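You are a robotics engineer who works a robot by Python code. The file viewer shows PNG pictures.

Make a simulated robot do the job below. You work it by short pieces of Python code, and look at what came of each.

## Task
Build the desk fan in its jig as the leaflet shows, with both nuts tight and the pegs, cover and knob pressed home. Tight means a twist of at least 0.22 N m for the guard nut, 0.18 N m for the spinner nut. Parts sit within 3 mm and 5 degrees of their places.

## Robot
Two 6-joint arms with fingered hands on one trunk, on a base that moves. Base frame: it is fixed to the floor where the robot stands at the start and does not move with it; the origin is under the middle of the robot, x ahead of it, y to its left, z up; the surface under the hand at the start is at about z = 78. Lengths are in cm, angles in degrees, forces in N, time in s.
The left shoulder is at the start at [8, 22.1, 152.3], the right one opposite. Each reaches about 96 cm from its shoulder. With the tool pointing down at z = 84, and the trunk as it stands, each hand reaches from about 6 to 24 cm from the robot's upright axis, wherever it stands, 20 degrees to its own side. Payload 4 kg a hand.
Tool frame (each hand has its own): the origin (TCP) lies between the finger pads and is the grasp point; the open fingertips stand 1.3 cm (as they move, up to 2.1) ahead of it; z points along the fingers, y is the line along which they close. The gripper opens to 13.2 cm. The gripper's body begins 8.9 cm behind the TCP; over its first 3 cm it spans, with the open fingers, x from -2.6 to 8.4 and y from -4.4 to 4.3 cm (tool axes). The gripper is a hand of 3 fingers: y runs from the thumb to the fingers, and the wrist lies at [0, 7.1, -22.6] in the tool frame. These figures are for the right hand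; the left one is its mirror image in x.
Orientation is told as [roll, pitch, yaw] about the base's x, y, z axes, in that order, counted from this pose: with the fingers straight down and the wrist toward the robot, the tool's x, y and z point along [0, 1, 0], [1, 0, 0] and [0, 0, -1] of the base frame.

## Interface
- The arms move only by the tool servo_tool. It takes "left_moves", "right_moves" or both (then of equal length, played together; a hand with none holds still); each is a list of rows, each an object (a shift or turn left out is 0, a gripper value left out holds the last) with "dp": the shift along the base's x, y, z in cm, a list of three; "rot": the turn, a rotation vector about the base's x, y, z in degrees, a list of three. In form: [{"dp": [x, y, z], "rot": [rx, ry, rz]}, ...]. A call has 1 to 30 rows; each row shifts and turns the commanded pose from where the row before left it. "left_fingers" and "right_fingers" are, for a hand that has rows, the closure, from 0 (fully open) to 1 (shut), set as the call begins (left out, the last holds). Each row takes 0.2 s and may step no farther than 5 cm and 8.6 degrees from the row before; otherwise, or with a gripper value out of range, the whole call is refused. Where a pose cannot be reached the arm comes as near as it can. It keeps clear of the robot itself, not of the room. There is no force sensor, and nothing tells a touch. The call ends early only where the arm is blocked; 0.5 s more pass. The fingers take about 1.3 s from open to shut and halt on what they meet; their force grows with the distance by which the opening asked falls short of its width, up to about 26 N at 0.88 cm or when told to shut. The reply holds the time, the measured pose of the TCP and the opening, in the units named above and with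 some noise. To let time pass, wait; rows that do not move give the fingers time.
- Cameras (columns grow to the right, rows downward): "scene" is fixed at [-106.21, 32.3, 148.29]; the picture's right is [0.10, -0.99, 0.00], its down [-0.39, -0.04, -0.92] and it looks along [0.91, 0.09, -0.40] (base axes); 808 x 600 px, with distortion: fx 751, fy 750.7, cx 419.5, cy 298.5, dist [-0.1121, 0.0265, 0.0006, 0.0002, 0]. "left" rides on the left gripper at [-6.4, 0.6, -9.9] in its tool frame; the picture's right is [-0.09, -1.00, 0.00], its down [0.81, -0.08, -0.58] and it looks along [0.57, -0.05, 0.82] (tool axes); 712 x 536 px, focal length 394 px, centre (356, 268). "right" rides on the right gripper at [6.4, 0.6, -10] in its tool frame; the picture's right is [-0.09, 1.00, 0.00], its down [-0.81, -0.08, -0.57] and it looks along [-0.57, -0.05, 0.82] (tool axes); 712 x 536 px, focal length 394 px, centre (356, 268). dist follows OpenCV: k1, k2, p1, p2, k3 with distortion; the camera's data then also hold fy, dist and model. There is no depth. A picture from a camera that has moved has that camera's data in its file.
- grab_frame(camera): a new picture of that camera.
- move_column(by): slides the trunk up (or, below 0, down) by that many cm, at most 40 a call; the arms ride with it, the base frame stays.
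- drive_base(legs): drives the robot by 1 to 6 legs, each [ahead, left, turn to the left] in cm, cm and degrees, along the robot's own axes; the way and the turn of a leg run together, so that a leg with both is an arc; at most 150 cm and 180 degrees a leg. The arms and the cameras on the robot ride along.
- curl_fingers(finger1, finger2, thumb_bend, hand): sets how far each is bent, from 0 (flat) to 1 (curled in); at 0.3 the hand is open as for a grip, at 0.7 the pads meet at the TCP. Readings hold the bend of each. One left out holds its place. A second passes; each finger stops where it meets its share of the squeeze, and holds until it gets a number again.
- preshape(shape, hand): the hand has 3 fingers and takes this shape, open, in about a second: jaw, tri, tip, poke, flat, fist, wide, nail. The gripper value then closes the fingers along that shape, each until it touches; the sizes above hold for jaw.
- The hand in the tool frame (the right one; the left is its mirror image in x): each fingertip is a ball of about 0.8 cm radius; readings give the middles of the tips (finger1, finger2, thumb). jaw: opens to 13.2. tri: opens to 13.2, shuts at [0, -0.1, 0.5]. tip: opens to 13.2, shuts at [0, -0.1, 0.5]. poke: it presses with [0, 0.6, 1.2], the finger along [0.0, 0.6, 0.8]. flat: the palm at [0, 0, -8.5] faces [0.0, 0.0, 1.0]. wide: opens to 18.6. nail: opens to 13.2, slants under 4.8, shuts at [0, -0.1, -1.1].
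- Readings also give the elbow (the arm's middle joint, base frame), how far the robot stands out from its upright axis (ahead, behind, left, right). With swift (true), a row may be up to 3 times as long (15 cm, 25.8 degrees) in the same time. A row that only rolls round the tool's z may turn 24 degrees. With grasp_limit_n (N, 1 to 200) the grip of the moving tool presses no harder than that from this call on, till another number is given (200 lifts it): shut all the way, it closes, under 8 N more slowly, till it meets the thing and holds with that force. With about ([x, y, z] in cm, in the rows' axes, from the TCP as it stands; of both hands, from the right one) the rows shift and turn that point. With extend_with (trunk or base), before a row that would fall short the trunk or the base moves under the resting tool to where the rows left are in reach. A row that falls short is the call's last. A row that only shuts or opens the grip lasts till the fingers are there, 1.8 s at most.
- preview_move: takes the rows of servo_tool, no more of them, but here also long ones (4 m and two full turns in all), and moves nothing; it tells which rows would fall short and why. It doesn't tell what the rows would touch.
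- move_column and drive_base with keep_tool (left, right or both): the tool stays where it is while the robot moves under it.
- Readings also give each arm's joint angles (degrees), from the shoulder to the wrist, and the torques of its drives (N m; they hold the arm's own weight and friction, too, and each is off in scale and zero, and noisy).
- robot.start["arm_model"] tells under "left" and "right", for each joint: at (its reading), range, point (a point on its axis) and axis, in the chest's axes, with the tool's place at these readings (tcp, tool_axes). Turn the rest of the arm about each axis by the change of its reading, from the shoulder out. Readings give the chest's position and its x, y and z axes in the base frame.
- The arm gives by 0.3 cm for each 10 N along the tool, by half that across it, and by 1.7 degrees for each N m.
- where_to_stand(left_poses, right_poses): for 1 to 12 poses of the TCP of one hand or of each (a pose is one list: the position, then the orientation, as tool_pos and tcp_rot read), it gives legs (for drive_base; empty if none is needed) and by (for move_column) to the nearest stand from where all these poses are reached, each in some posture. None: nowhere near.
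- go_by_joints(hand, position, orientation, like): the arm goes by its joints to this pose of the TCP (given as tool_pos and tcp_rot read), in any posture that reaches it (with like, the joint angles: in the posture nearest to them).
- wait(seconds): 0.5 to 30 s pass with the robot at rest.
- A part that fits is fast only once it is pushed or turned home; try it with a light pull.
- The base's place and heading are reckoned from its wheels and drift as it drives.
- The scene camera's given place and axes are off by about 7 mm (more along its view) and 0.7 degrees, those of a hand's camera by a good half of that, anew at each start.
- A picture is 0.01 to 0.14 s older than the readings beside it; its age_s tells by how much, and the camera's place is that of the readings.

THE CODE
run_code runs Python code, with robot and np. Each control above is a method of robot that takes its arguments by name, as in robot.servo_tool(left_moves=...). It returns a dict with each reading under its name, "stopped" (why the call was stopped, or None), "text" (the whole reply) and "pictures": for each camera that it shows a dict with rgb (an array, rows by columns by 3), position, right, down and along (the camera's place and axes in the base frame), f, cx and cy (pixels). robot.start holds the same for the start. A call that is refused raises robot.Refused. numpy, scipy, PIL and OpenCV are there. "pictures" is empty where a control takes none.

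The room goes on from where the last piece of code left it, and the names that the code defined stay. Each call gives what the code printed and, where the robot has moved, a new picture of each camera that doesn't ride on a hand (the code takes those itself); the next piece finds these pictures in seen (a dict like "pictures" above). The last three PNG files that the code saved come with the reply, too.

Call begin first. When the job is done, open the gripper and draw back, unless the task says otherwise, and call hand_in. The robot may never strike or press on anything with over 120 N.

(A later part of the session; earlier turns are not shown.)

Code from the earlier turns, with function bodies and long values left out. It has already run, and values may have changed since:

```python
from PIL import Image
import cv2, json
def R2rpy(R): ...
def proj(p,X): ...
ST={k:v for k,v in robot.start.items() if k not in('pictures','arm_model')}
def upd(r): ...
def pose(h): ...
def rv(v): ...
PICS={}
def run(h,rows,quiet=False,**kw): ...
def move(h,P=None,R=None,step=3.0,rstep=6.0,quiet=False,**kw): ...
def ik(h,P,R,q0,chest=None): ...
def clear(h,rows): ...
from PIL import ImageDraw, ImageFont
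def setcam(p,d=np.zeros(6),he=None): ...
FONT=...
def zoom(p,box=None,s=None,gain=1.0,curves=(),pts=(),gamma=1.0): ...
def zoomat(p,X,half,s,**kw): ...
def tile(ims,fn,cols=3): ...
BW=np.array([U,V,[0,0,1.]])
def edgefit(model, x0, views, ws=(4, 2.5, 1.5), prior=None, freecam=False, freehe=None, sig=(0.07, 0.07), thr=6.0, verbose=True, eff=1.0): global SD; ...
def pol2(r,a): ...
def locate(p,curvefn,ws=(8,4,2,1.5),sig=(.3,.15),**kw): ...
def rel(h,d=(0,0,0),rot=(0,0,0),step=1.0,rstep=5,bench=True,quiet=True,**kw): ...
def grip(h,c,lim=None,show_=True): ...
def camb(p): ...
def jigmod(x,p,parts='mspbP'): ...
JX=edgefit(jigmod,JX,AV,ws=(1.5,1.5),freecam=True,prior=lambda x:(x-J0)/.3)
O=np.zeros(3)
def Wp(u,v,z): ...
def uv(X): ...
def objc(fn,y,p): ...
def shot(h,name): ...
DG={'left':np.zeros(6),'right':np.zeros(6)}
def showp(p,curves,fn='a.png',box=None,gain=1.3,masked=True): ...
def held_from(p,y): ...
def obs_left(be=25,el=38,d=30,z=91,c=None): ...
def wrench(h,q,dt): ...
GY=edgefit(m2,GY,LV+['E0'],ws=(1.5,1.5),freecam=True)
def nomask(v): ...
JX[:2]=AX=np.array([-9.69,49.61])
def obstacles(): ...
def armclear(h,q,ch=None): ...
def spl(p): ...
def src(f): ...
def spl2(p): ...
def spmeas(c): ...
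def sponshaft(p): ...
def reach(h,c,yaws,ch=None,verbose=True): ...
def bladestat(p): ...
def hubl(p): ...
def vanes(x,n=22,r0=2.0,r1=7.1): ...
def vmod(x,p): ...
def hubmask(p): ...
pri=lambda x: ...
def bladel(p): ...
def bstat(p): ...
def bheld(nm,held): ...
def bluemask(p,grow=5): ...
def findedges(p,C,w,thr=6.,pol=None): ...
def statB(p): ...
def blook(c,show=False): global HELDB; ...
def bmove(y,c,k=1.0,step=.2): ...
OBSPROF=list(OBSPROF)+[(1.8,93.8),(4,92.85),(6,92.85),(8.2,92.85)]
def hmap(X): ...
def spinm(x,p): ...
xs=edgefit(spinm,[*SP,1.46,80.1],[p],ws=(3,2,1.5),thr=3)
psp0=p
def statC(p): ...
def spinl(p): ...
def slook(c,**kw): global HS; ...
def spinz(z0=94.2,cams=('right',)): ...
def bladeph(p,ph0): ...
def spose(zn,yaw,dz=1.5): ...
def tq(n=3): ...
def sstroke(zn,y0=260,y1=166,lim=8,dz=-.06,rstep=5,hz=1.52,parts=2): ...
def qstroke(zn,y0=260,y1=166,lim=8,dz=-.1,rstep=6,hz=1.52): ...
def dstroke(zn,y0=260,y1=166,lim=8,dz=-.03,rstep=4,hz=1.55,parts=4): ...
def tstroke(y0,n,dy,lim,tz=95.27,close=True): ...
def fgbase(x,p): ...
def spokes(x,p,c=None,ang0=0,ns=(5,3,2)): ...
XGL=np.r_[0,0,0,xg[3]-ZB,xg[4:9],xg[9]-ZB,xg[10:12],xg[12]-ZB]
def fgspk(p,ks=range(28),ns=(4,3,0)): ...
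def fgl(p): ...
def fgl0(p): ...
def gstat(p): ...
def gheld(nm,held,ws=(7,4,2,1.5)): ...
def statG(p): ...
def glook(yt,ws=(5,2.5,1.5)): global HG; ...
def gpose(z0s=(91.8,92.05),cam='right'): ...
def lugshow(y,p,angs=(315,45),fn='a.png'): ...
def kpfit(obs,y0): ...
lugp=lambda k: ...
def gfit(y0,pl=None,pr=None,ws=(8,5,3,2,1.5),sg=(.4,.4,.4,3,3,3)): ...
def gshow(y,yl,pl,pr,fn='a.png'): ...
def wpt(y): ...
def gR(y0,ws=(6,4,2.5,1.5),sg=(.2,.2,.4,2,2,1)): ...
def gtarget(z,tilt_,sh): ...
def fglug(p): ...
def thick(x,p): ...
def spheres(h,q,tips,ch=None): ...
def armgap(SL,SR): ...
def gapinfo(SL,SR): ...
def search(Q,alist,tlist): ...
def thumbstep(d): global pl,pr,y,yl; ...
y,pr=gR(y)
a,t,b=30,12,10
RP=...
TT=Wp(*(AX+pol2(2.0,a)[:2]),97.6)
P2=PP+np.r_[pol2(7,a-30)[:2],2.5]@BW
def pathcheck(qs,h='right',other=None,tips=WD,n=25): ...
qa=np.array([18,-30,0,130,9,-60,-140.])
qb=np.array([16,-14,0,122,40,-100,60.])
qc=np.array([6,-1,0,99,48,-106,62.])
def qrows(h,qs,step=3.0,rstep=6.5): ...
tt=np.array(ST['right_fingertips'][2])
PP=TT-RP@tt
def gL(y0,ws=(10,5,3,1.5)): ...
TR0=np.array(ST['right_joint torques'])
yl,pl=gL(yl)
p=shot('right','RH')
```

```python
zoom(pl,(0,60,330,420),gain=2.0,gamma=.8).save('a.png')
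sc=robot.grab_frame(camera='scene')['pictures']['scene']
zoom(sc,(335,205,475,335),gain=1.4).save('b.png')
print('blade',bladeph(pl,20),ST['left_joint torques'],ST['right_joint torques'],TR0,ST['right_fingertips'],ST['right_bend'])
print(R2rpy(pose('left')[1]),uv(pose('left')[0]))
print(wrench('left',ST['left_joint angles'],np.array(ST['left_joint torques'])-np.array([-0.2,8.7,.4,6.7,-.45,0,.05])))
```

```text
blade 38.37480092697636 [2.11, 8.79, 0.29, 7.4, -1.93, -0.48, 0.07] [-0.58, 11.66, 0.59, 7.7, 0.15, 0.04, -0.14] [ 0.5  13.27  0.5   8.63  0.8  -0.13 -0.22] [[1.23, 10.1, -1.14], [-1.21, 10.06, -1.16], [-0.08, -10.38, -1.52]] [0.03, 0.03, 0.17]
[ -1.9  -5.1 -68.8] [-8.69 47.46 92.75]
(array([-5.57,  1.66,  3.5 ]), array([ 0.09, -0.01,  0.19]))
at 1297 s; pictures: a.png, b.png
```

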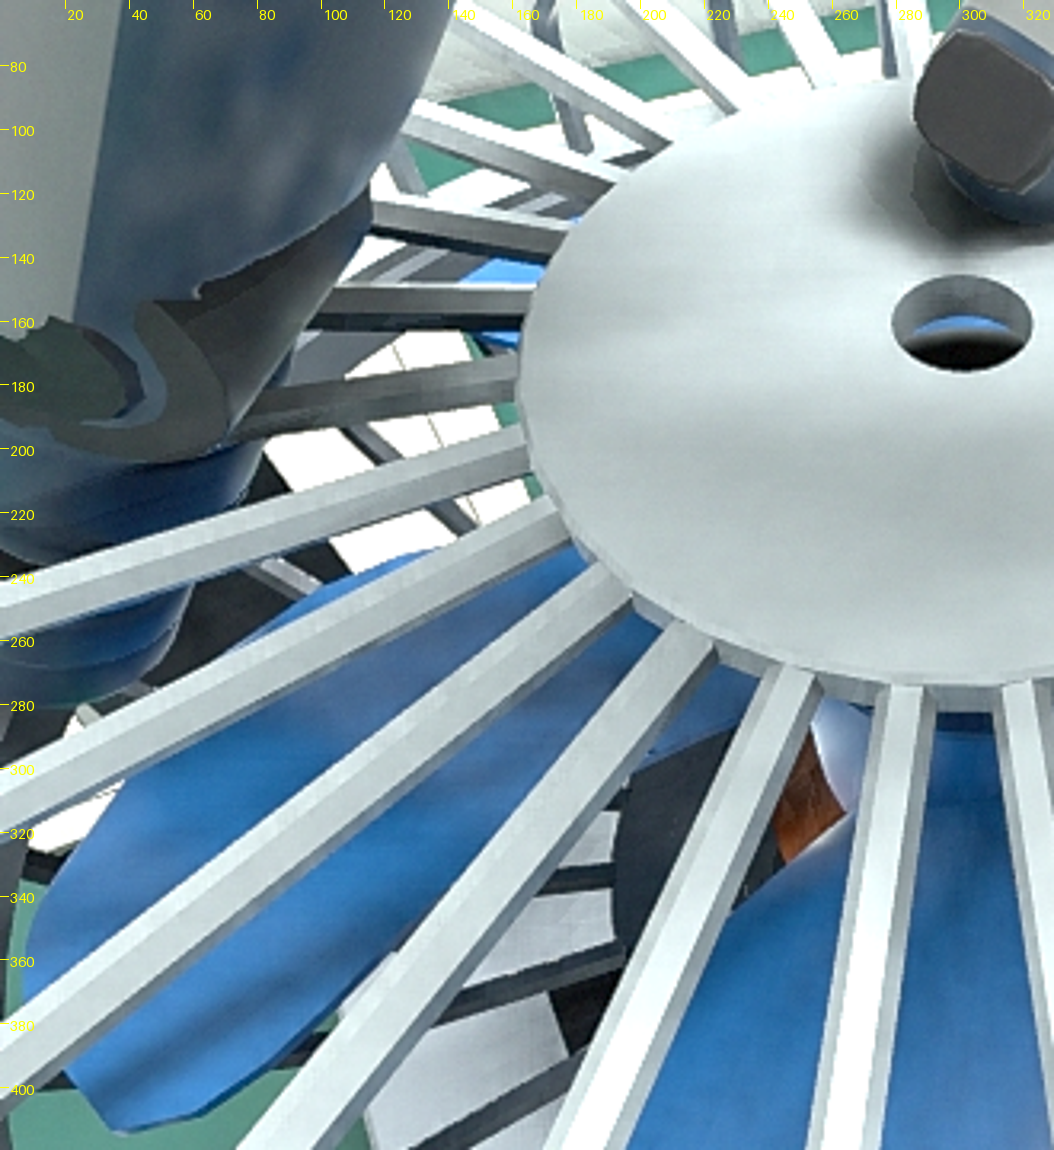

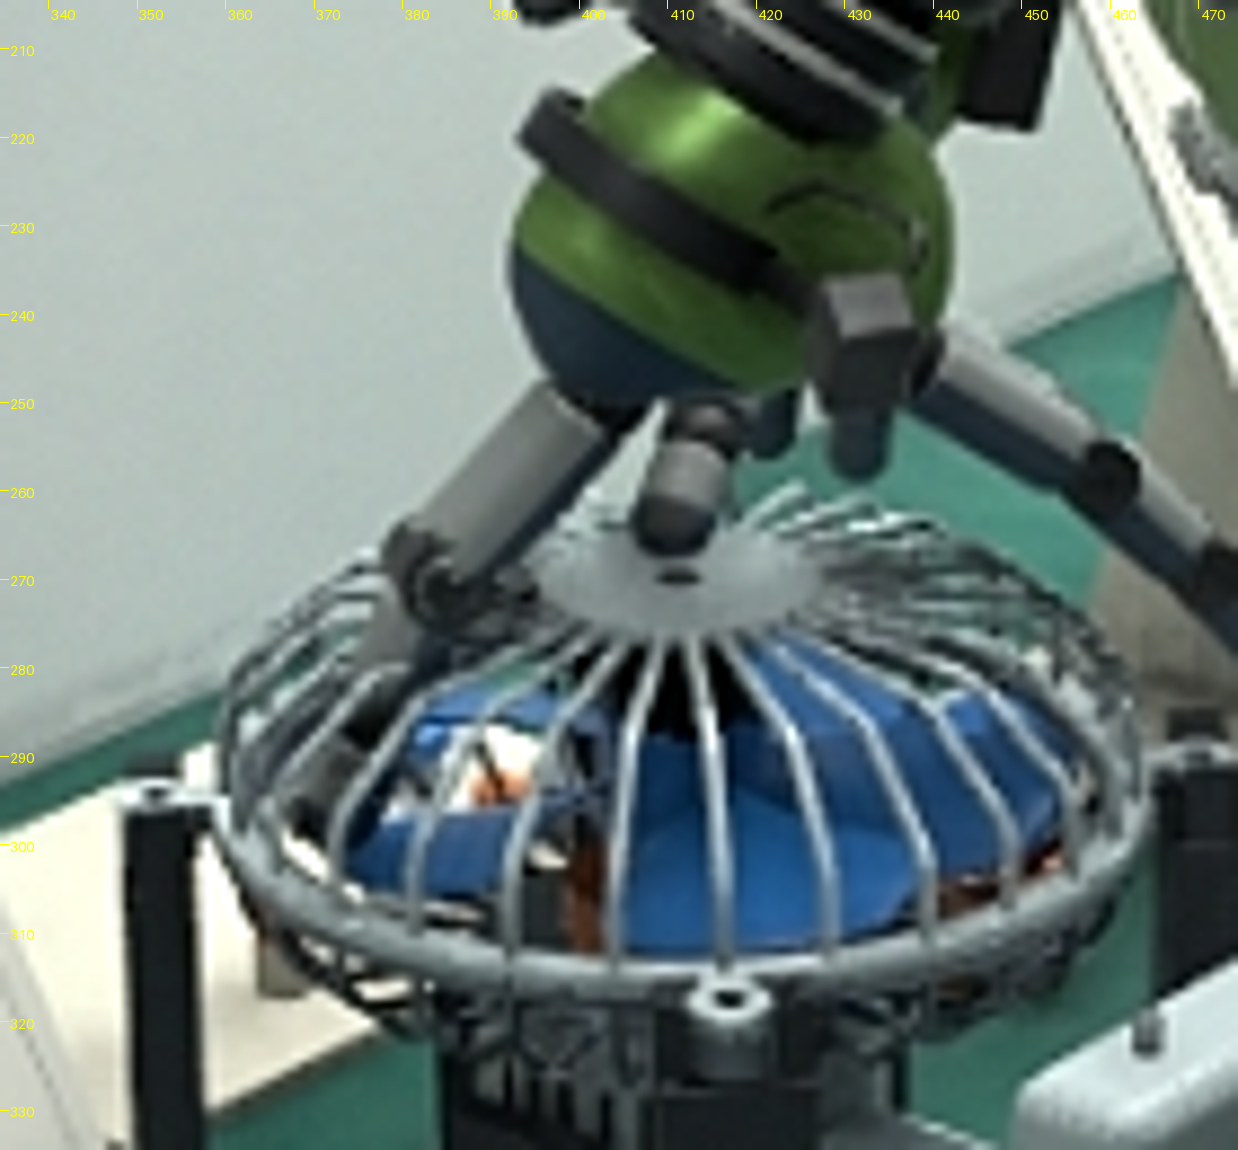

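```python
def rstate():
    F,M=wrench('right',ST['right_joint angles'],np.array(ST['right_joint torques'])-TR0)
    tp=uv(pose('right')[0]+pose('right')[1]@np.array(ST['right_fingertips'][2]))
    print('R tip',tp,'TCP',uv(pose('right')[0]),R2rpy(pose('right')[1]),ST['right_fingertips'][2],ST['right_bend'],'F',F,'M',M,'chest',ST['chest position']);return F
TL0=np.array([-0.2,8.7,.4,6.7,-.45,0,.05])
def lstate():
    F,M=wrench('left',ST['left_joint angles'],np.array(ST['left_joint torques'])-TL0)
    print('L TCP',uv(pose('left')[0]),R2rpy(pose('left')[1]),ST['left_fingertips'][2],ST['left_bend'],'F',F,'M',M);return F
rstate();lstate()
for i in range(2):
    r=rel('right',(0,0,-.25),step=.12);print(r['text'][:300].replace('\n',' | '));F=rstate()
lstate()
```

```text
R tip [-8.41 50.73 97.24] TCP [-0.25 55.9  93.16] [10.6 14.8 -3.6] [-0.08, -10.38, -1.52] [0.03, 0.03, 0.17] F [-2.45 -1.36 -2.81] M [ 0.37 -0.77 -0.16] chest [0.65, 8.27, 157.58]
L TCP [-8.69 47.46 92.75] [ -1.9  -5.1 -68.8] [-0.03, -10.08, -1.21] [0.02, 0.02, 0.13] F [-5.57  1.66  3.5 ] M [ 0.09 -0.01  0.19]
t: 1298.3 | left_tool_pos: [19.59, 44.14, 92.84] | left_tcp_rot: [-1.7, -5.3, -68.3] | left_opening: 18.08 | left_shape: wide | left_bend: [0.02, 0.02, 0.31] | left_fingertips: [[-1.26, 10.14, -1.33], [1.16, 10.18, -1.36], [0.03, -9.74, -1.08]] | left_joint angles: [-36.6, -0.3, 0.0, 89.7, -34.7, -91.6, -89.5] | le
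R tip [-8.16 50.97 97.1 ] TCP [-0.23 55.95 93.12] [10.7 15.7 -3.2] [0.0, -10.09, -1.32] [0.03, 0.03, 0.25] F [-2.19  0.56 -6.35] M [-0.04 -0.68  0.16] chest [0.66, 8.24, 157.59]
t: 1299.7 | left_tool_pos: [19.57, 44.35, 92.88] | left_tcp_rot: [-1.7, -5.0, -68.2] | left_opening: 18.4 | left_shape: wide | left_bend: [0.02, 0.02, 0.23] | left_fingertips: [[-1.26, 10.14, -1.33], [1.16, 10.18, -1.36], [0.02, -10.1, -1.24]] | left_joint angles: [-36.8, -0.2, 0.0, 89.7, -34.9, -91.9, -89.3] | lef
R tip [-8.36 50.79 97.1 ] TCP [-0.31 55.81 93.02] [10.6 15.7 -3.6] [-0.03, -10.23, -1.39] [0.03, 0.03, 0.21] F [ -2.8    3.07 -12.35] M [-0.46 -0.5   0.61] chest [0.53, 8.17, 157.64]
L TCP [-8.91 47.68 92.88] [ -1.7  -5.  -68.2] [0.02, -10.1, -1.24] [0.02, 0.02, 0.23] F [-1.84 -1.    2.23] M [ 0.57 -0.7  -0.47]
at 1300 s; pictures: scene
```

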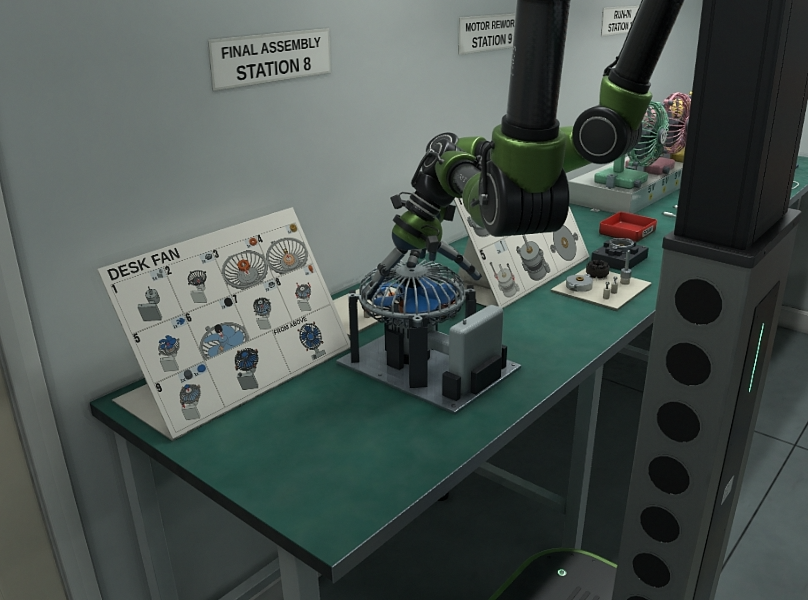

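```python
rel('right',(0,0,-.3),step=.12);rstate()
ims=[]
for i in range(3):
    rel('left',np.r_[pol2(.22,155)[:2],.4],step=.12)
    F=lstate();rstate()
    yl,pl=gL(yl)
    ims.append(showp(pl,objc(fgl0,yl,pl),None).resize((780,587)))
    lz=np.array([(rv(yl[3:])@pol2(11.08,90*k)+yl[:3])[2] for k in range(4)])
    if np.ptp(lz)>.3 or np.linalg.norm(F)>18: break
p=shot('right','RH')
tile(ims+[zoom(p,(330,300,500,430),4.5,gain=1.3)],'a.png',2)
```

```text
R tip [-8.49 50.83 97.01] TCP [-0.36 55.8  92.81] [10.6 15.9 -3.7] [0.05, -10.31, -1.45] [0.03, 0.03, 0.19] F [ -2.01  -0.46 -11.67] M [ 0.27 -1.01  0.2 ] chest [0.57, 8.12, 157.65]
L TCP [-9.16 47.61 93.27] [ -1.9  -5.2 -67.9] [-0.02, -10.8, -1.87] [0.02, 0.02, 0.02] F [-0.09  1.42  2.12] M [ 0.7  -0.05 -0.56]
R tip [-8.37 50.91 97.02] TCP [-0.35 55.83 92.96] [10.7 16.2 -3.5] [0.05, -10.17, -1.29] [0.03, 0.03, 0.23] F [ -3.08   4.47 -16.08] M [-0.74 -0.52  0.86] chest [0.63, 8.14, 157.75]
left sees [-9.7  49.51 91.83  0.18 -0.19 45.29] lugz [91.88 91.85 91.78 91.81] 
   tips r,z,gap [(11.6, 3.66, 20.93), (11.41, 3.62, 21.87), (8.92, 2.06, 8.43)]
L TCP [-9.35 47.77 93.73] [ -1.6  -4.8 -68.1] [-0.1, -10.13, -1.42] [0.02, 0.02, 0.2] F [ 1.55 -0.31 -1.25] M [ 0.47 -0.15 -0.31]
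R tip [-8.39 50.87 97.08] TCP [-0.23 55.94 92.79] [10.7 16.1 -3.4] [0.04, -10.42, -1.48] [0.03, 0.03, 0.17] F [ -6.59  -0.75 -11.01] M [ 0.35 -1.36 -0.02] chest [0.59, 8.16, 157.62]
left sees [-9.62 49.43 91.81  0.06 -0.18 45.3 ] lugz [91.85 91.81 91.78 91.82] 
   tips r,z,gap [(11.57, 4.05, 20.9), (11.38, 4.01, 21.84), (9.18, 2.55, 8.34)]
L TCP [-9.5  47.95 93.99] [ -1.7  -4.8 -68.3] [-0.03, -10.36, -1.54] [0.02, 0.02, 0.19] F [-0.9   1.53 -0.16] M [-0.08 -0.31 -0.19]
R tip [-8.31 51.04 97.16] TCP [-0.36 56.01 93.  ] [10.7 16.4 -3.3] [0.01, -10.17, -1.37] [0.03, 0.03, 0.22] F [ -2.55   1.8  -14.14] M [ 0.29 -1.19  0.08] chest [0.6, 8.0, 157.64]
left sees [-9.69 49.63 91.79  0.06 -0.26 45.21] lugz [91.84 91.78 91.74 91.8 ] 
   tips r,z,gap [(11.29, 4.38, 20.86), (11.08, 4.34, 21.82), (9.48, 2.88, 8.32)]
at 1307 s; pictures: scene, a.png
```

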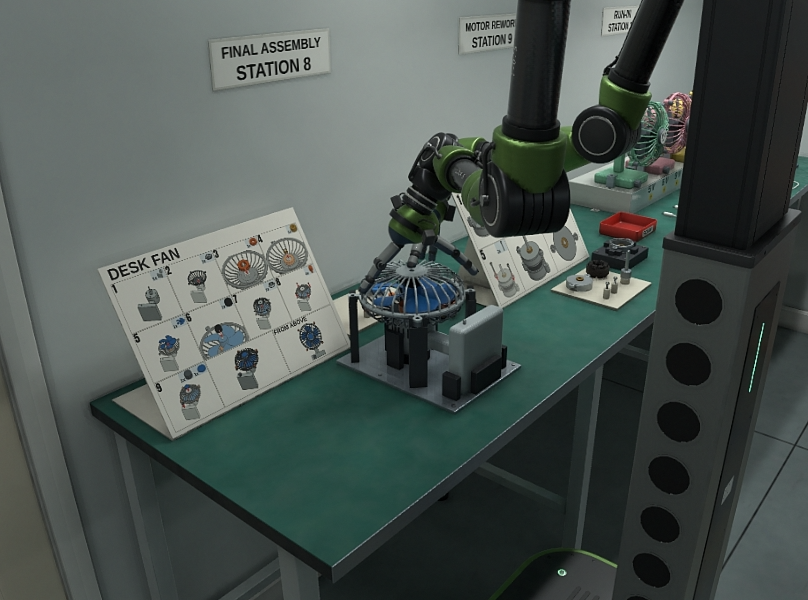

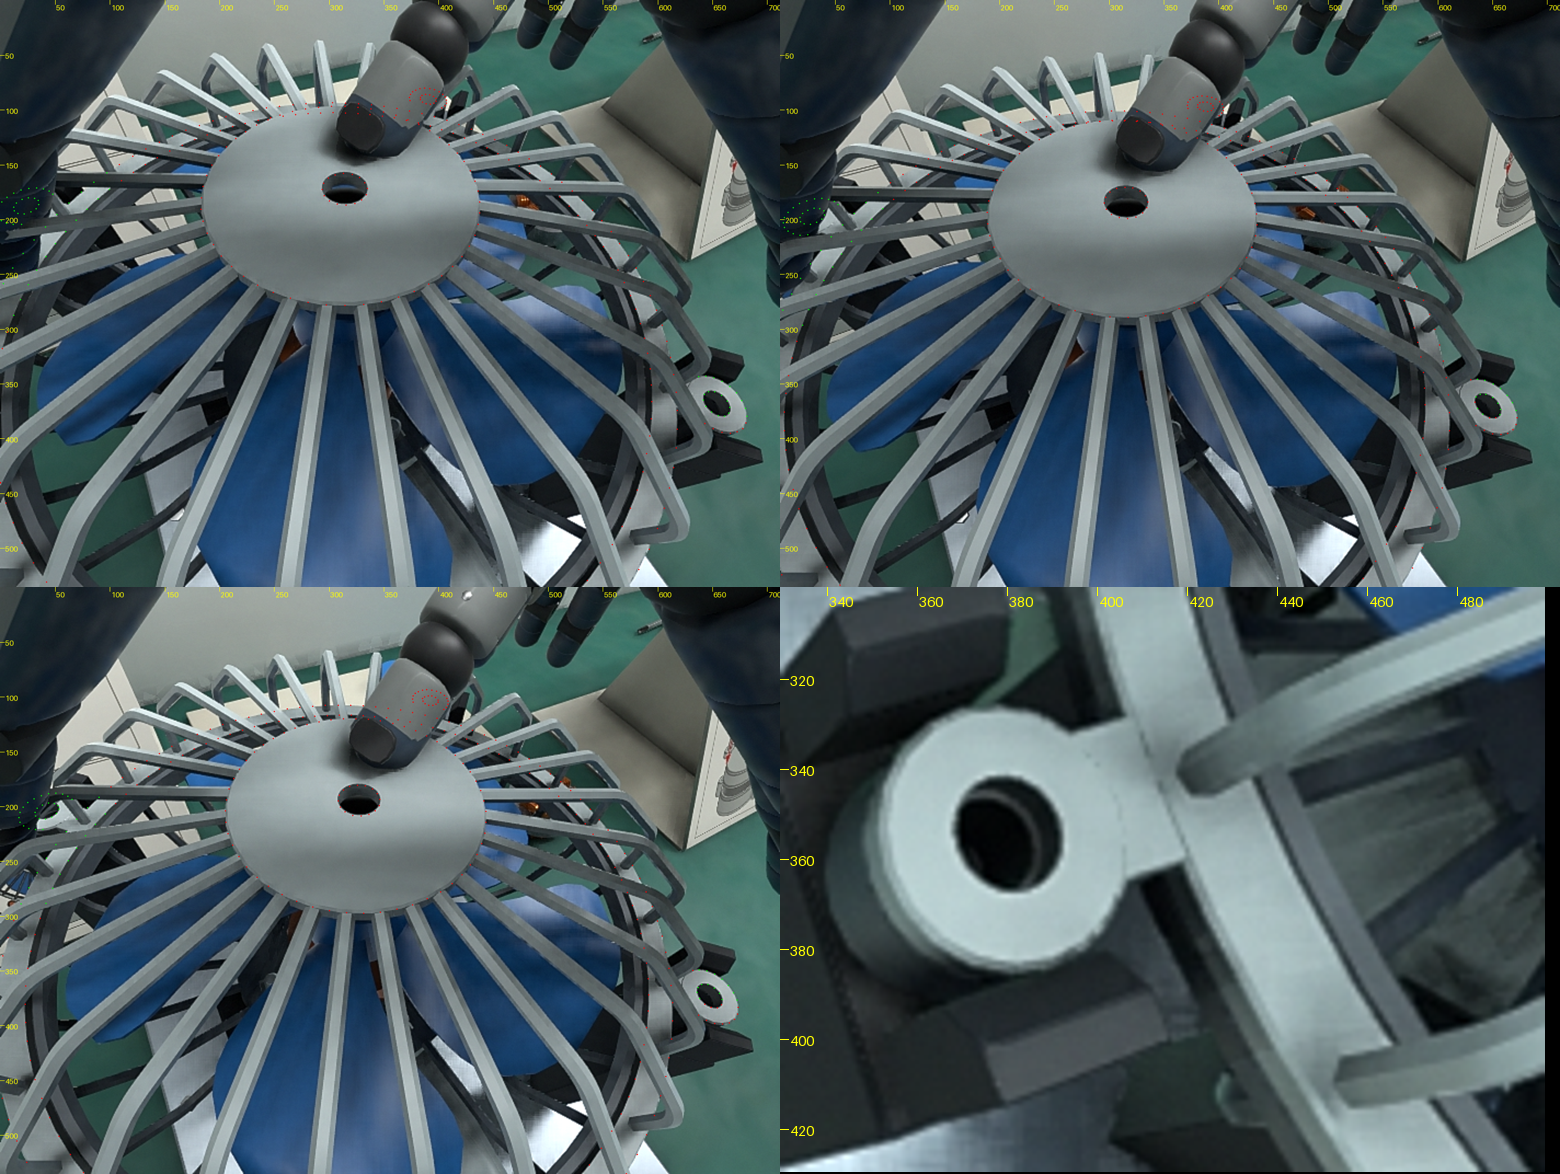

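```python
rel('left',np.r_[pol2(.4,155)[:2],1.2],step=.2);lstate()
rel('left',(-1,-.5,4),step=.8);lstate()
rel('right',(0,0,1.2),step=.2);rel('right',(0,0,2),step=.5);rstate()
move('right',P2+[0,0,1],RP,step=1.2,quiet=True)
yl,pl=gL(yl)
showp(pl,objc(fgl,yl,pl));print(ST['right_joint angles'],uv(pose('left')[0]))
```

```text
L TCP [-9.8  48.13 95.37] [ -1.7  -4.8 -68.4] [0.0, -10.09, -1.27] [0.02, 0.02, 0.24] F [-1.94 -2.06  0.67] M [ 0.36 -0.49 -0.16]
L TCP [-10.8   47.59  99.45] [ -1.7  -4.8 -68.4] [0.0, -10.09, -1.27] [0.02, 0.02, 0.24] F [-2.1  -1.05  0.39] M [ 0.17 -0.53 -0.12]
R tip [-8.46 50.97 99.16] TCP [-0.32 55.91 95.51] [10.3 13.9 -3.6] [0.06, -10.12, -1.27] [0.03, 0.03, 0.25] F [1.5  0.37 1.78] M [-0.11  0.06  0.04] chest [0.61, 8.36, 157.61]
left sees [-9.49 49.62 91.78  0.   -0.26 45.27] lugz [91.83 91.77 91.74 91.8 ] 
   tips r,z,gap [(10.73, 9.78, 20.36), (10.28, 9.73, 21.38), (10.17, 8.02, 8.7)]
[3.2, 6.9, 0.0, 84.8, 50.9, -109.0, 64.5] [-10.78  47.62  99.42]
at 1317 s; pictures: scene, a.png
```

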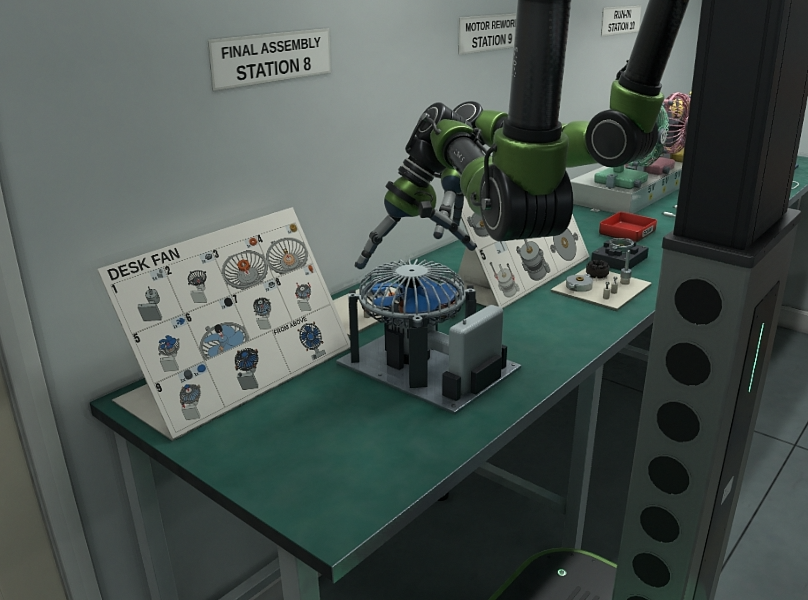

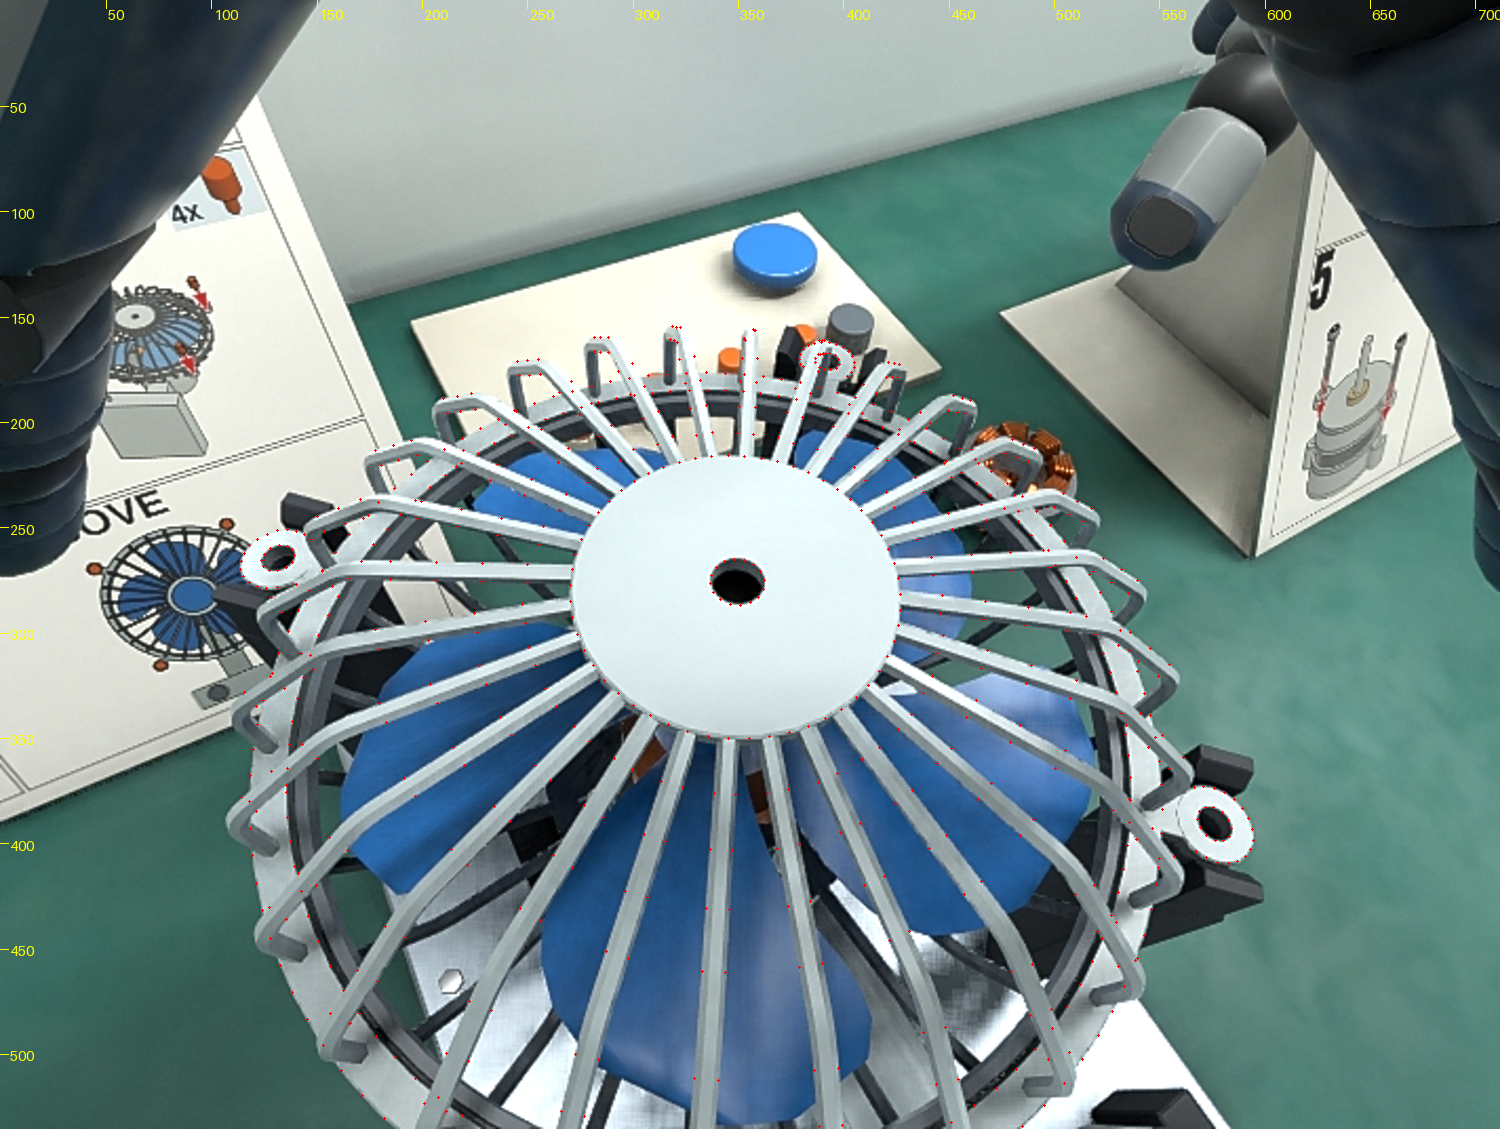

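```python
def unwrap(p,c,z0,z1,r,half=75,res=8,gain=1):
    az=np.degrees(np.arctan2(*(camb(p)[:2]-np.array(c))[::-1]))
    th=np.arange(round(az)-half,round(az)+half,1/res*2);zz=np.linspace(z1,z0,60)
    X=np.array([[*(np.array(c)+pol2(r,t)[:2]),z] for z in zz for t in th])@BW+O
    q=proj(p,X).astype(np.float32).reshape(len(zz),len(th),2)
    a=cv2.remap(p['rgb'],q[...,0],q[...,1],cv2.INTER_CUBIC).astype(float).mean(2)
    return th,a
def stripimg(th,a,lab=''):
    lo,hi=np.percentile(a[10:50],[2,92]);b=np.clip((a-lo)/(hi-lo+1e-6),0,1)*255
    im=Image.fromarray(b.astype(np.uint8)).convert('RGB').resize((len(th)*2,150));d=ImageDraw.Draw(im)
    for t in range(int(th[0]//10+1)*10,int(th[-1]),10):
        x=(t-th[0])/(th[1]-th[0])*2;d.line([x,0,x,8],fill='yellow');d.text((x+2,6),str(t%360),fill='yellow',font=FONT)
    d.text((5,130),lab,fill='lime',font=FONT);return im
ims=[]
ims.append(stripimg(*unwrap(psp0,xs[:2],78.67,80.0,1.44),'tray'))
p=PICS['s_a'];p['d']=DG['left'].copy();setcam(p,p['d']);locate(p,statC,verbose=False)
ims.append(stripimg(*unwrap(p,AX,93.83,95.17,1.44),'before last strokes'))
p=PICS['Wright'];print(bladeph(p,20));ims.append(stripimg(*unwrap(p,AX,93.81,95.15,1.44),'after tightening, right'))
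p=PICS['Gl2'];ims.append(stripimg(*unwrap(p,AX,93.81,95.15,1.44),'Gl2'))
tile(ims,'a.png',1)
tile([zoomat(PICS['Wright'],Wp(*AX,94.5),26,14,gain=5,gamma=.9),zoomat(PICS['Gright'],Wp(*AX,94.5),26,14,gain=5,gamma=.9)],'b.png',2)
```

```text
14.782856630833376
at 1317 s; pictures: a.png, b.png
```

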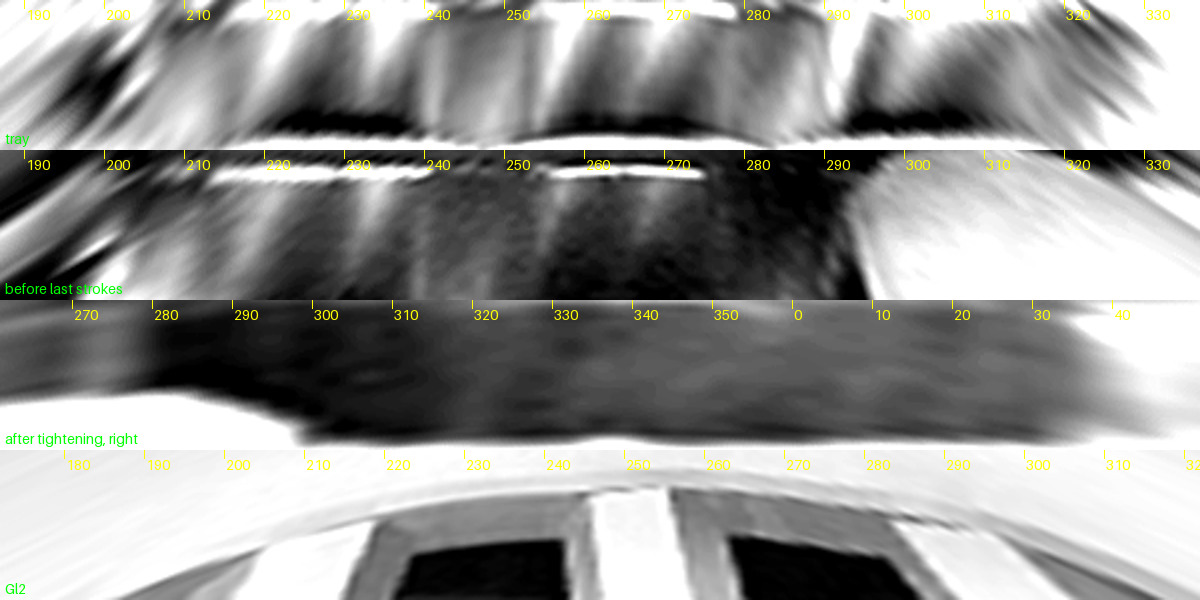

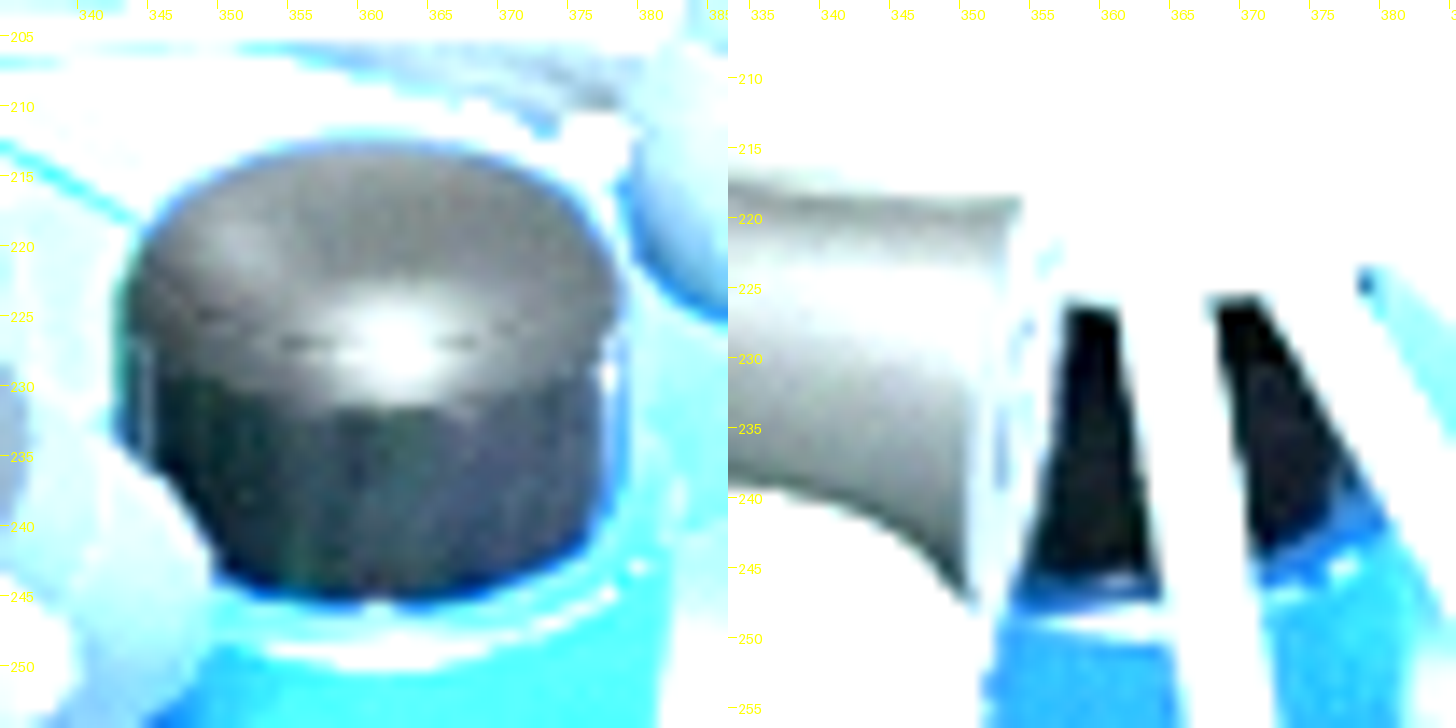

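```python
OBSPROF=list(OBSPROF)+[(3,96.9),(7.3,96.4),(9.7,94.4)];OB=obstacles()
_hmap1=hmap
def hmap(X):
    u,v,z=uv(X);r=np.hypot(u-JX[0],v-JX[1]);h=_hmap1(X)
    if r<10: h=min(h,z-np.interp(r,[3,7.3,9.8,10],[96.9,96.4,94.3,92.4]))
    return h
for qn in(qc,qb,qa):
    run('right',qrows('right',[ST['right_joint angles'],qn]),True);print(ST['right_joint angles'])
rel('left',(0,0,3),step=1.5)
SV=[]
for be,el,d in[(24,30,24),(48,33,22)]:
    P_,R_,rows=obs_left(be,el,d,z=94.4)
    q,e=ik('left',P_,R_,ST['left_joint angles']);pathcheck([ST['left_joint angles'],q],'left')
    if clear('left',rows)[0]<1.5: print('skip');continue
    run('left',rows,True)
    p=shot('left','SV%d'%len(SV));p['d']=np.zeros(6);setcam(p,p['d']);locate(p,lambda p:jigmod(JX,p,'bP')+objc(fgl,np.r_[GY[:2],91.95,0,0,45.2],p),verbose=True);SV.append(p)
tile([zoomat(p,Wp(*AX,94.5),45,8.5,gain=4,gamma=.9) for p in SV],'b.png',2)
```

```text
[5.9, -0.6, 0.0, 98.7, 47.9, -106.0, 62.3]
[16.0, -14.2, 0.0, 122.3, 39.8, -100.0, 59.9]
[18.2, -29.8, 0.0, 129.5, 9.1, -59.9, -139.4]
left obs [-19.57  45.25 100.11] [  -2.52  -27.87    0.    119.83    4.78  -44.2  -152.09] (np.float64(4.6), array([-21.01,  54.43,  97.76]))
gap 99.0 floor 4.4 obst 3.3
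n [795] med [0.29]
left obs [-15.61  43.09  99.58] [-31.25 -27.93   0.   120.13 -38.44 -64.41 -90.26] (np.float64(6.1), array([-11.18,  33.59,  99.94]))
gap 99.0 floor 5.8 obst 4.8
n [781] med [0.3]
at 1335 s; pictures: scene, b.png
```

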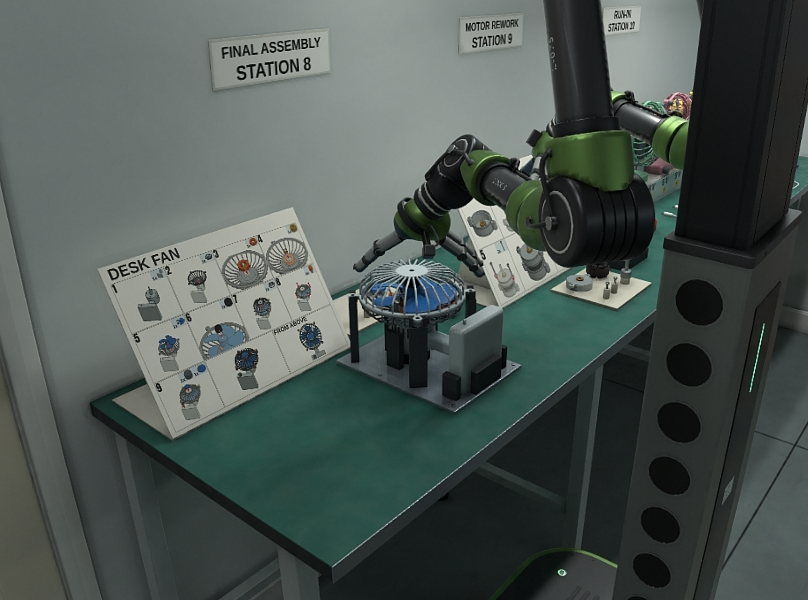

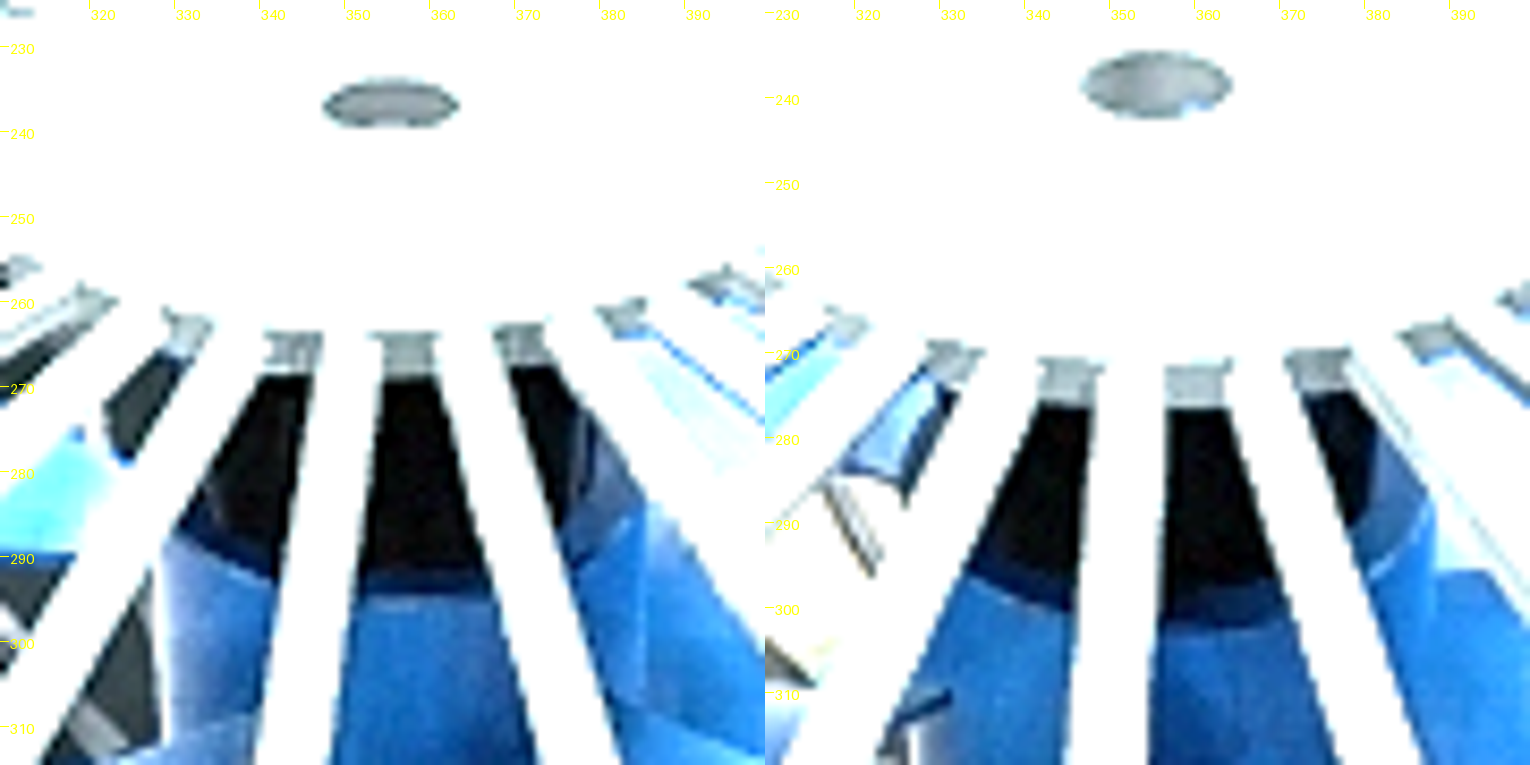

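```python
import inspect
Image.fromarray(PICS['leaf1']['rgb']).resize((1424,1072),Image.LANCZOS).save('a.png')
Image.fromarray(PICS['leaf2']['rgb']).resize((1424,1072),Image.LANCZOS).save('b.png')
tile([zoomat(PICS[n],Wp(*AX,94.5),110,3.4,gain=3,gamma=.7) for n in('SV0','SV1')],'c.png',2)
```

```text
at 1335 s; pictures: a.png, b.png, c.png
```

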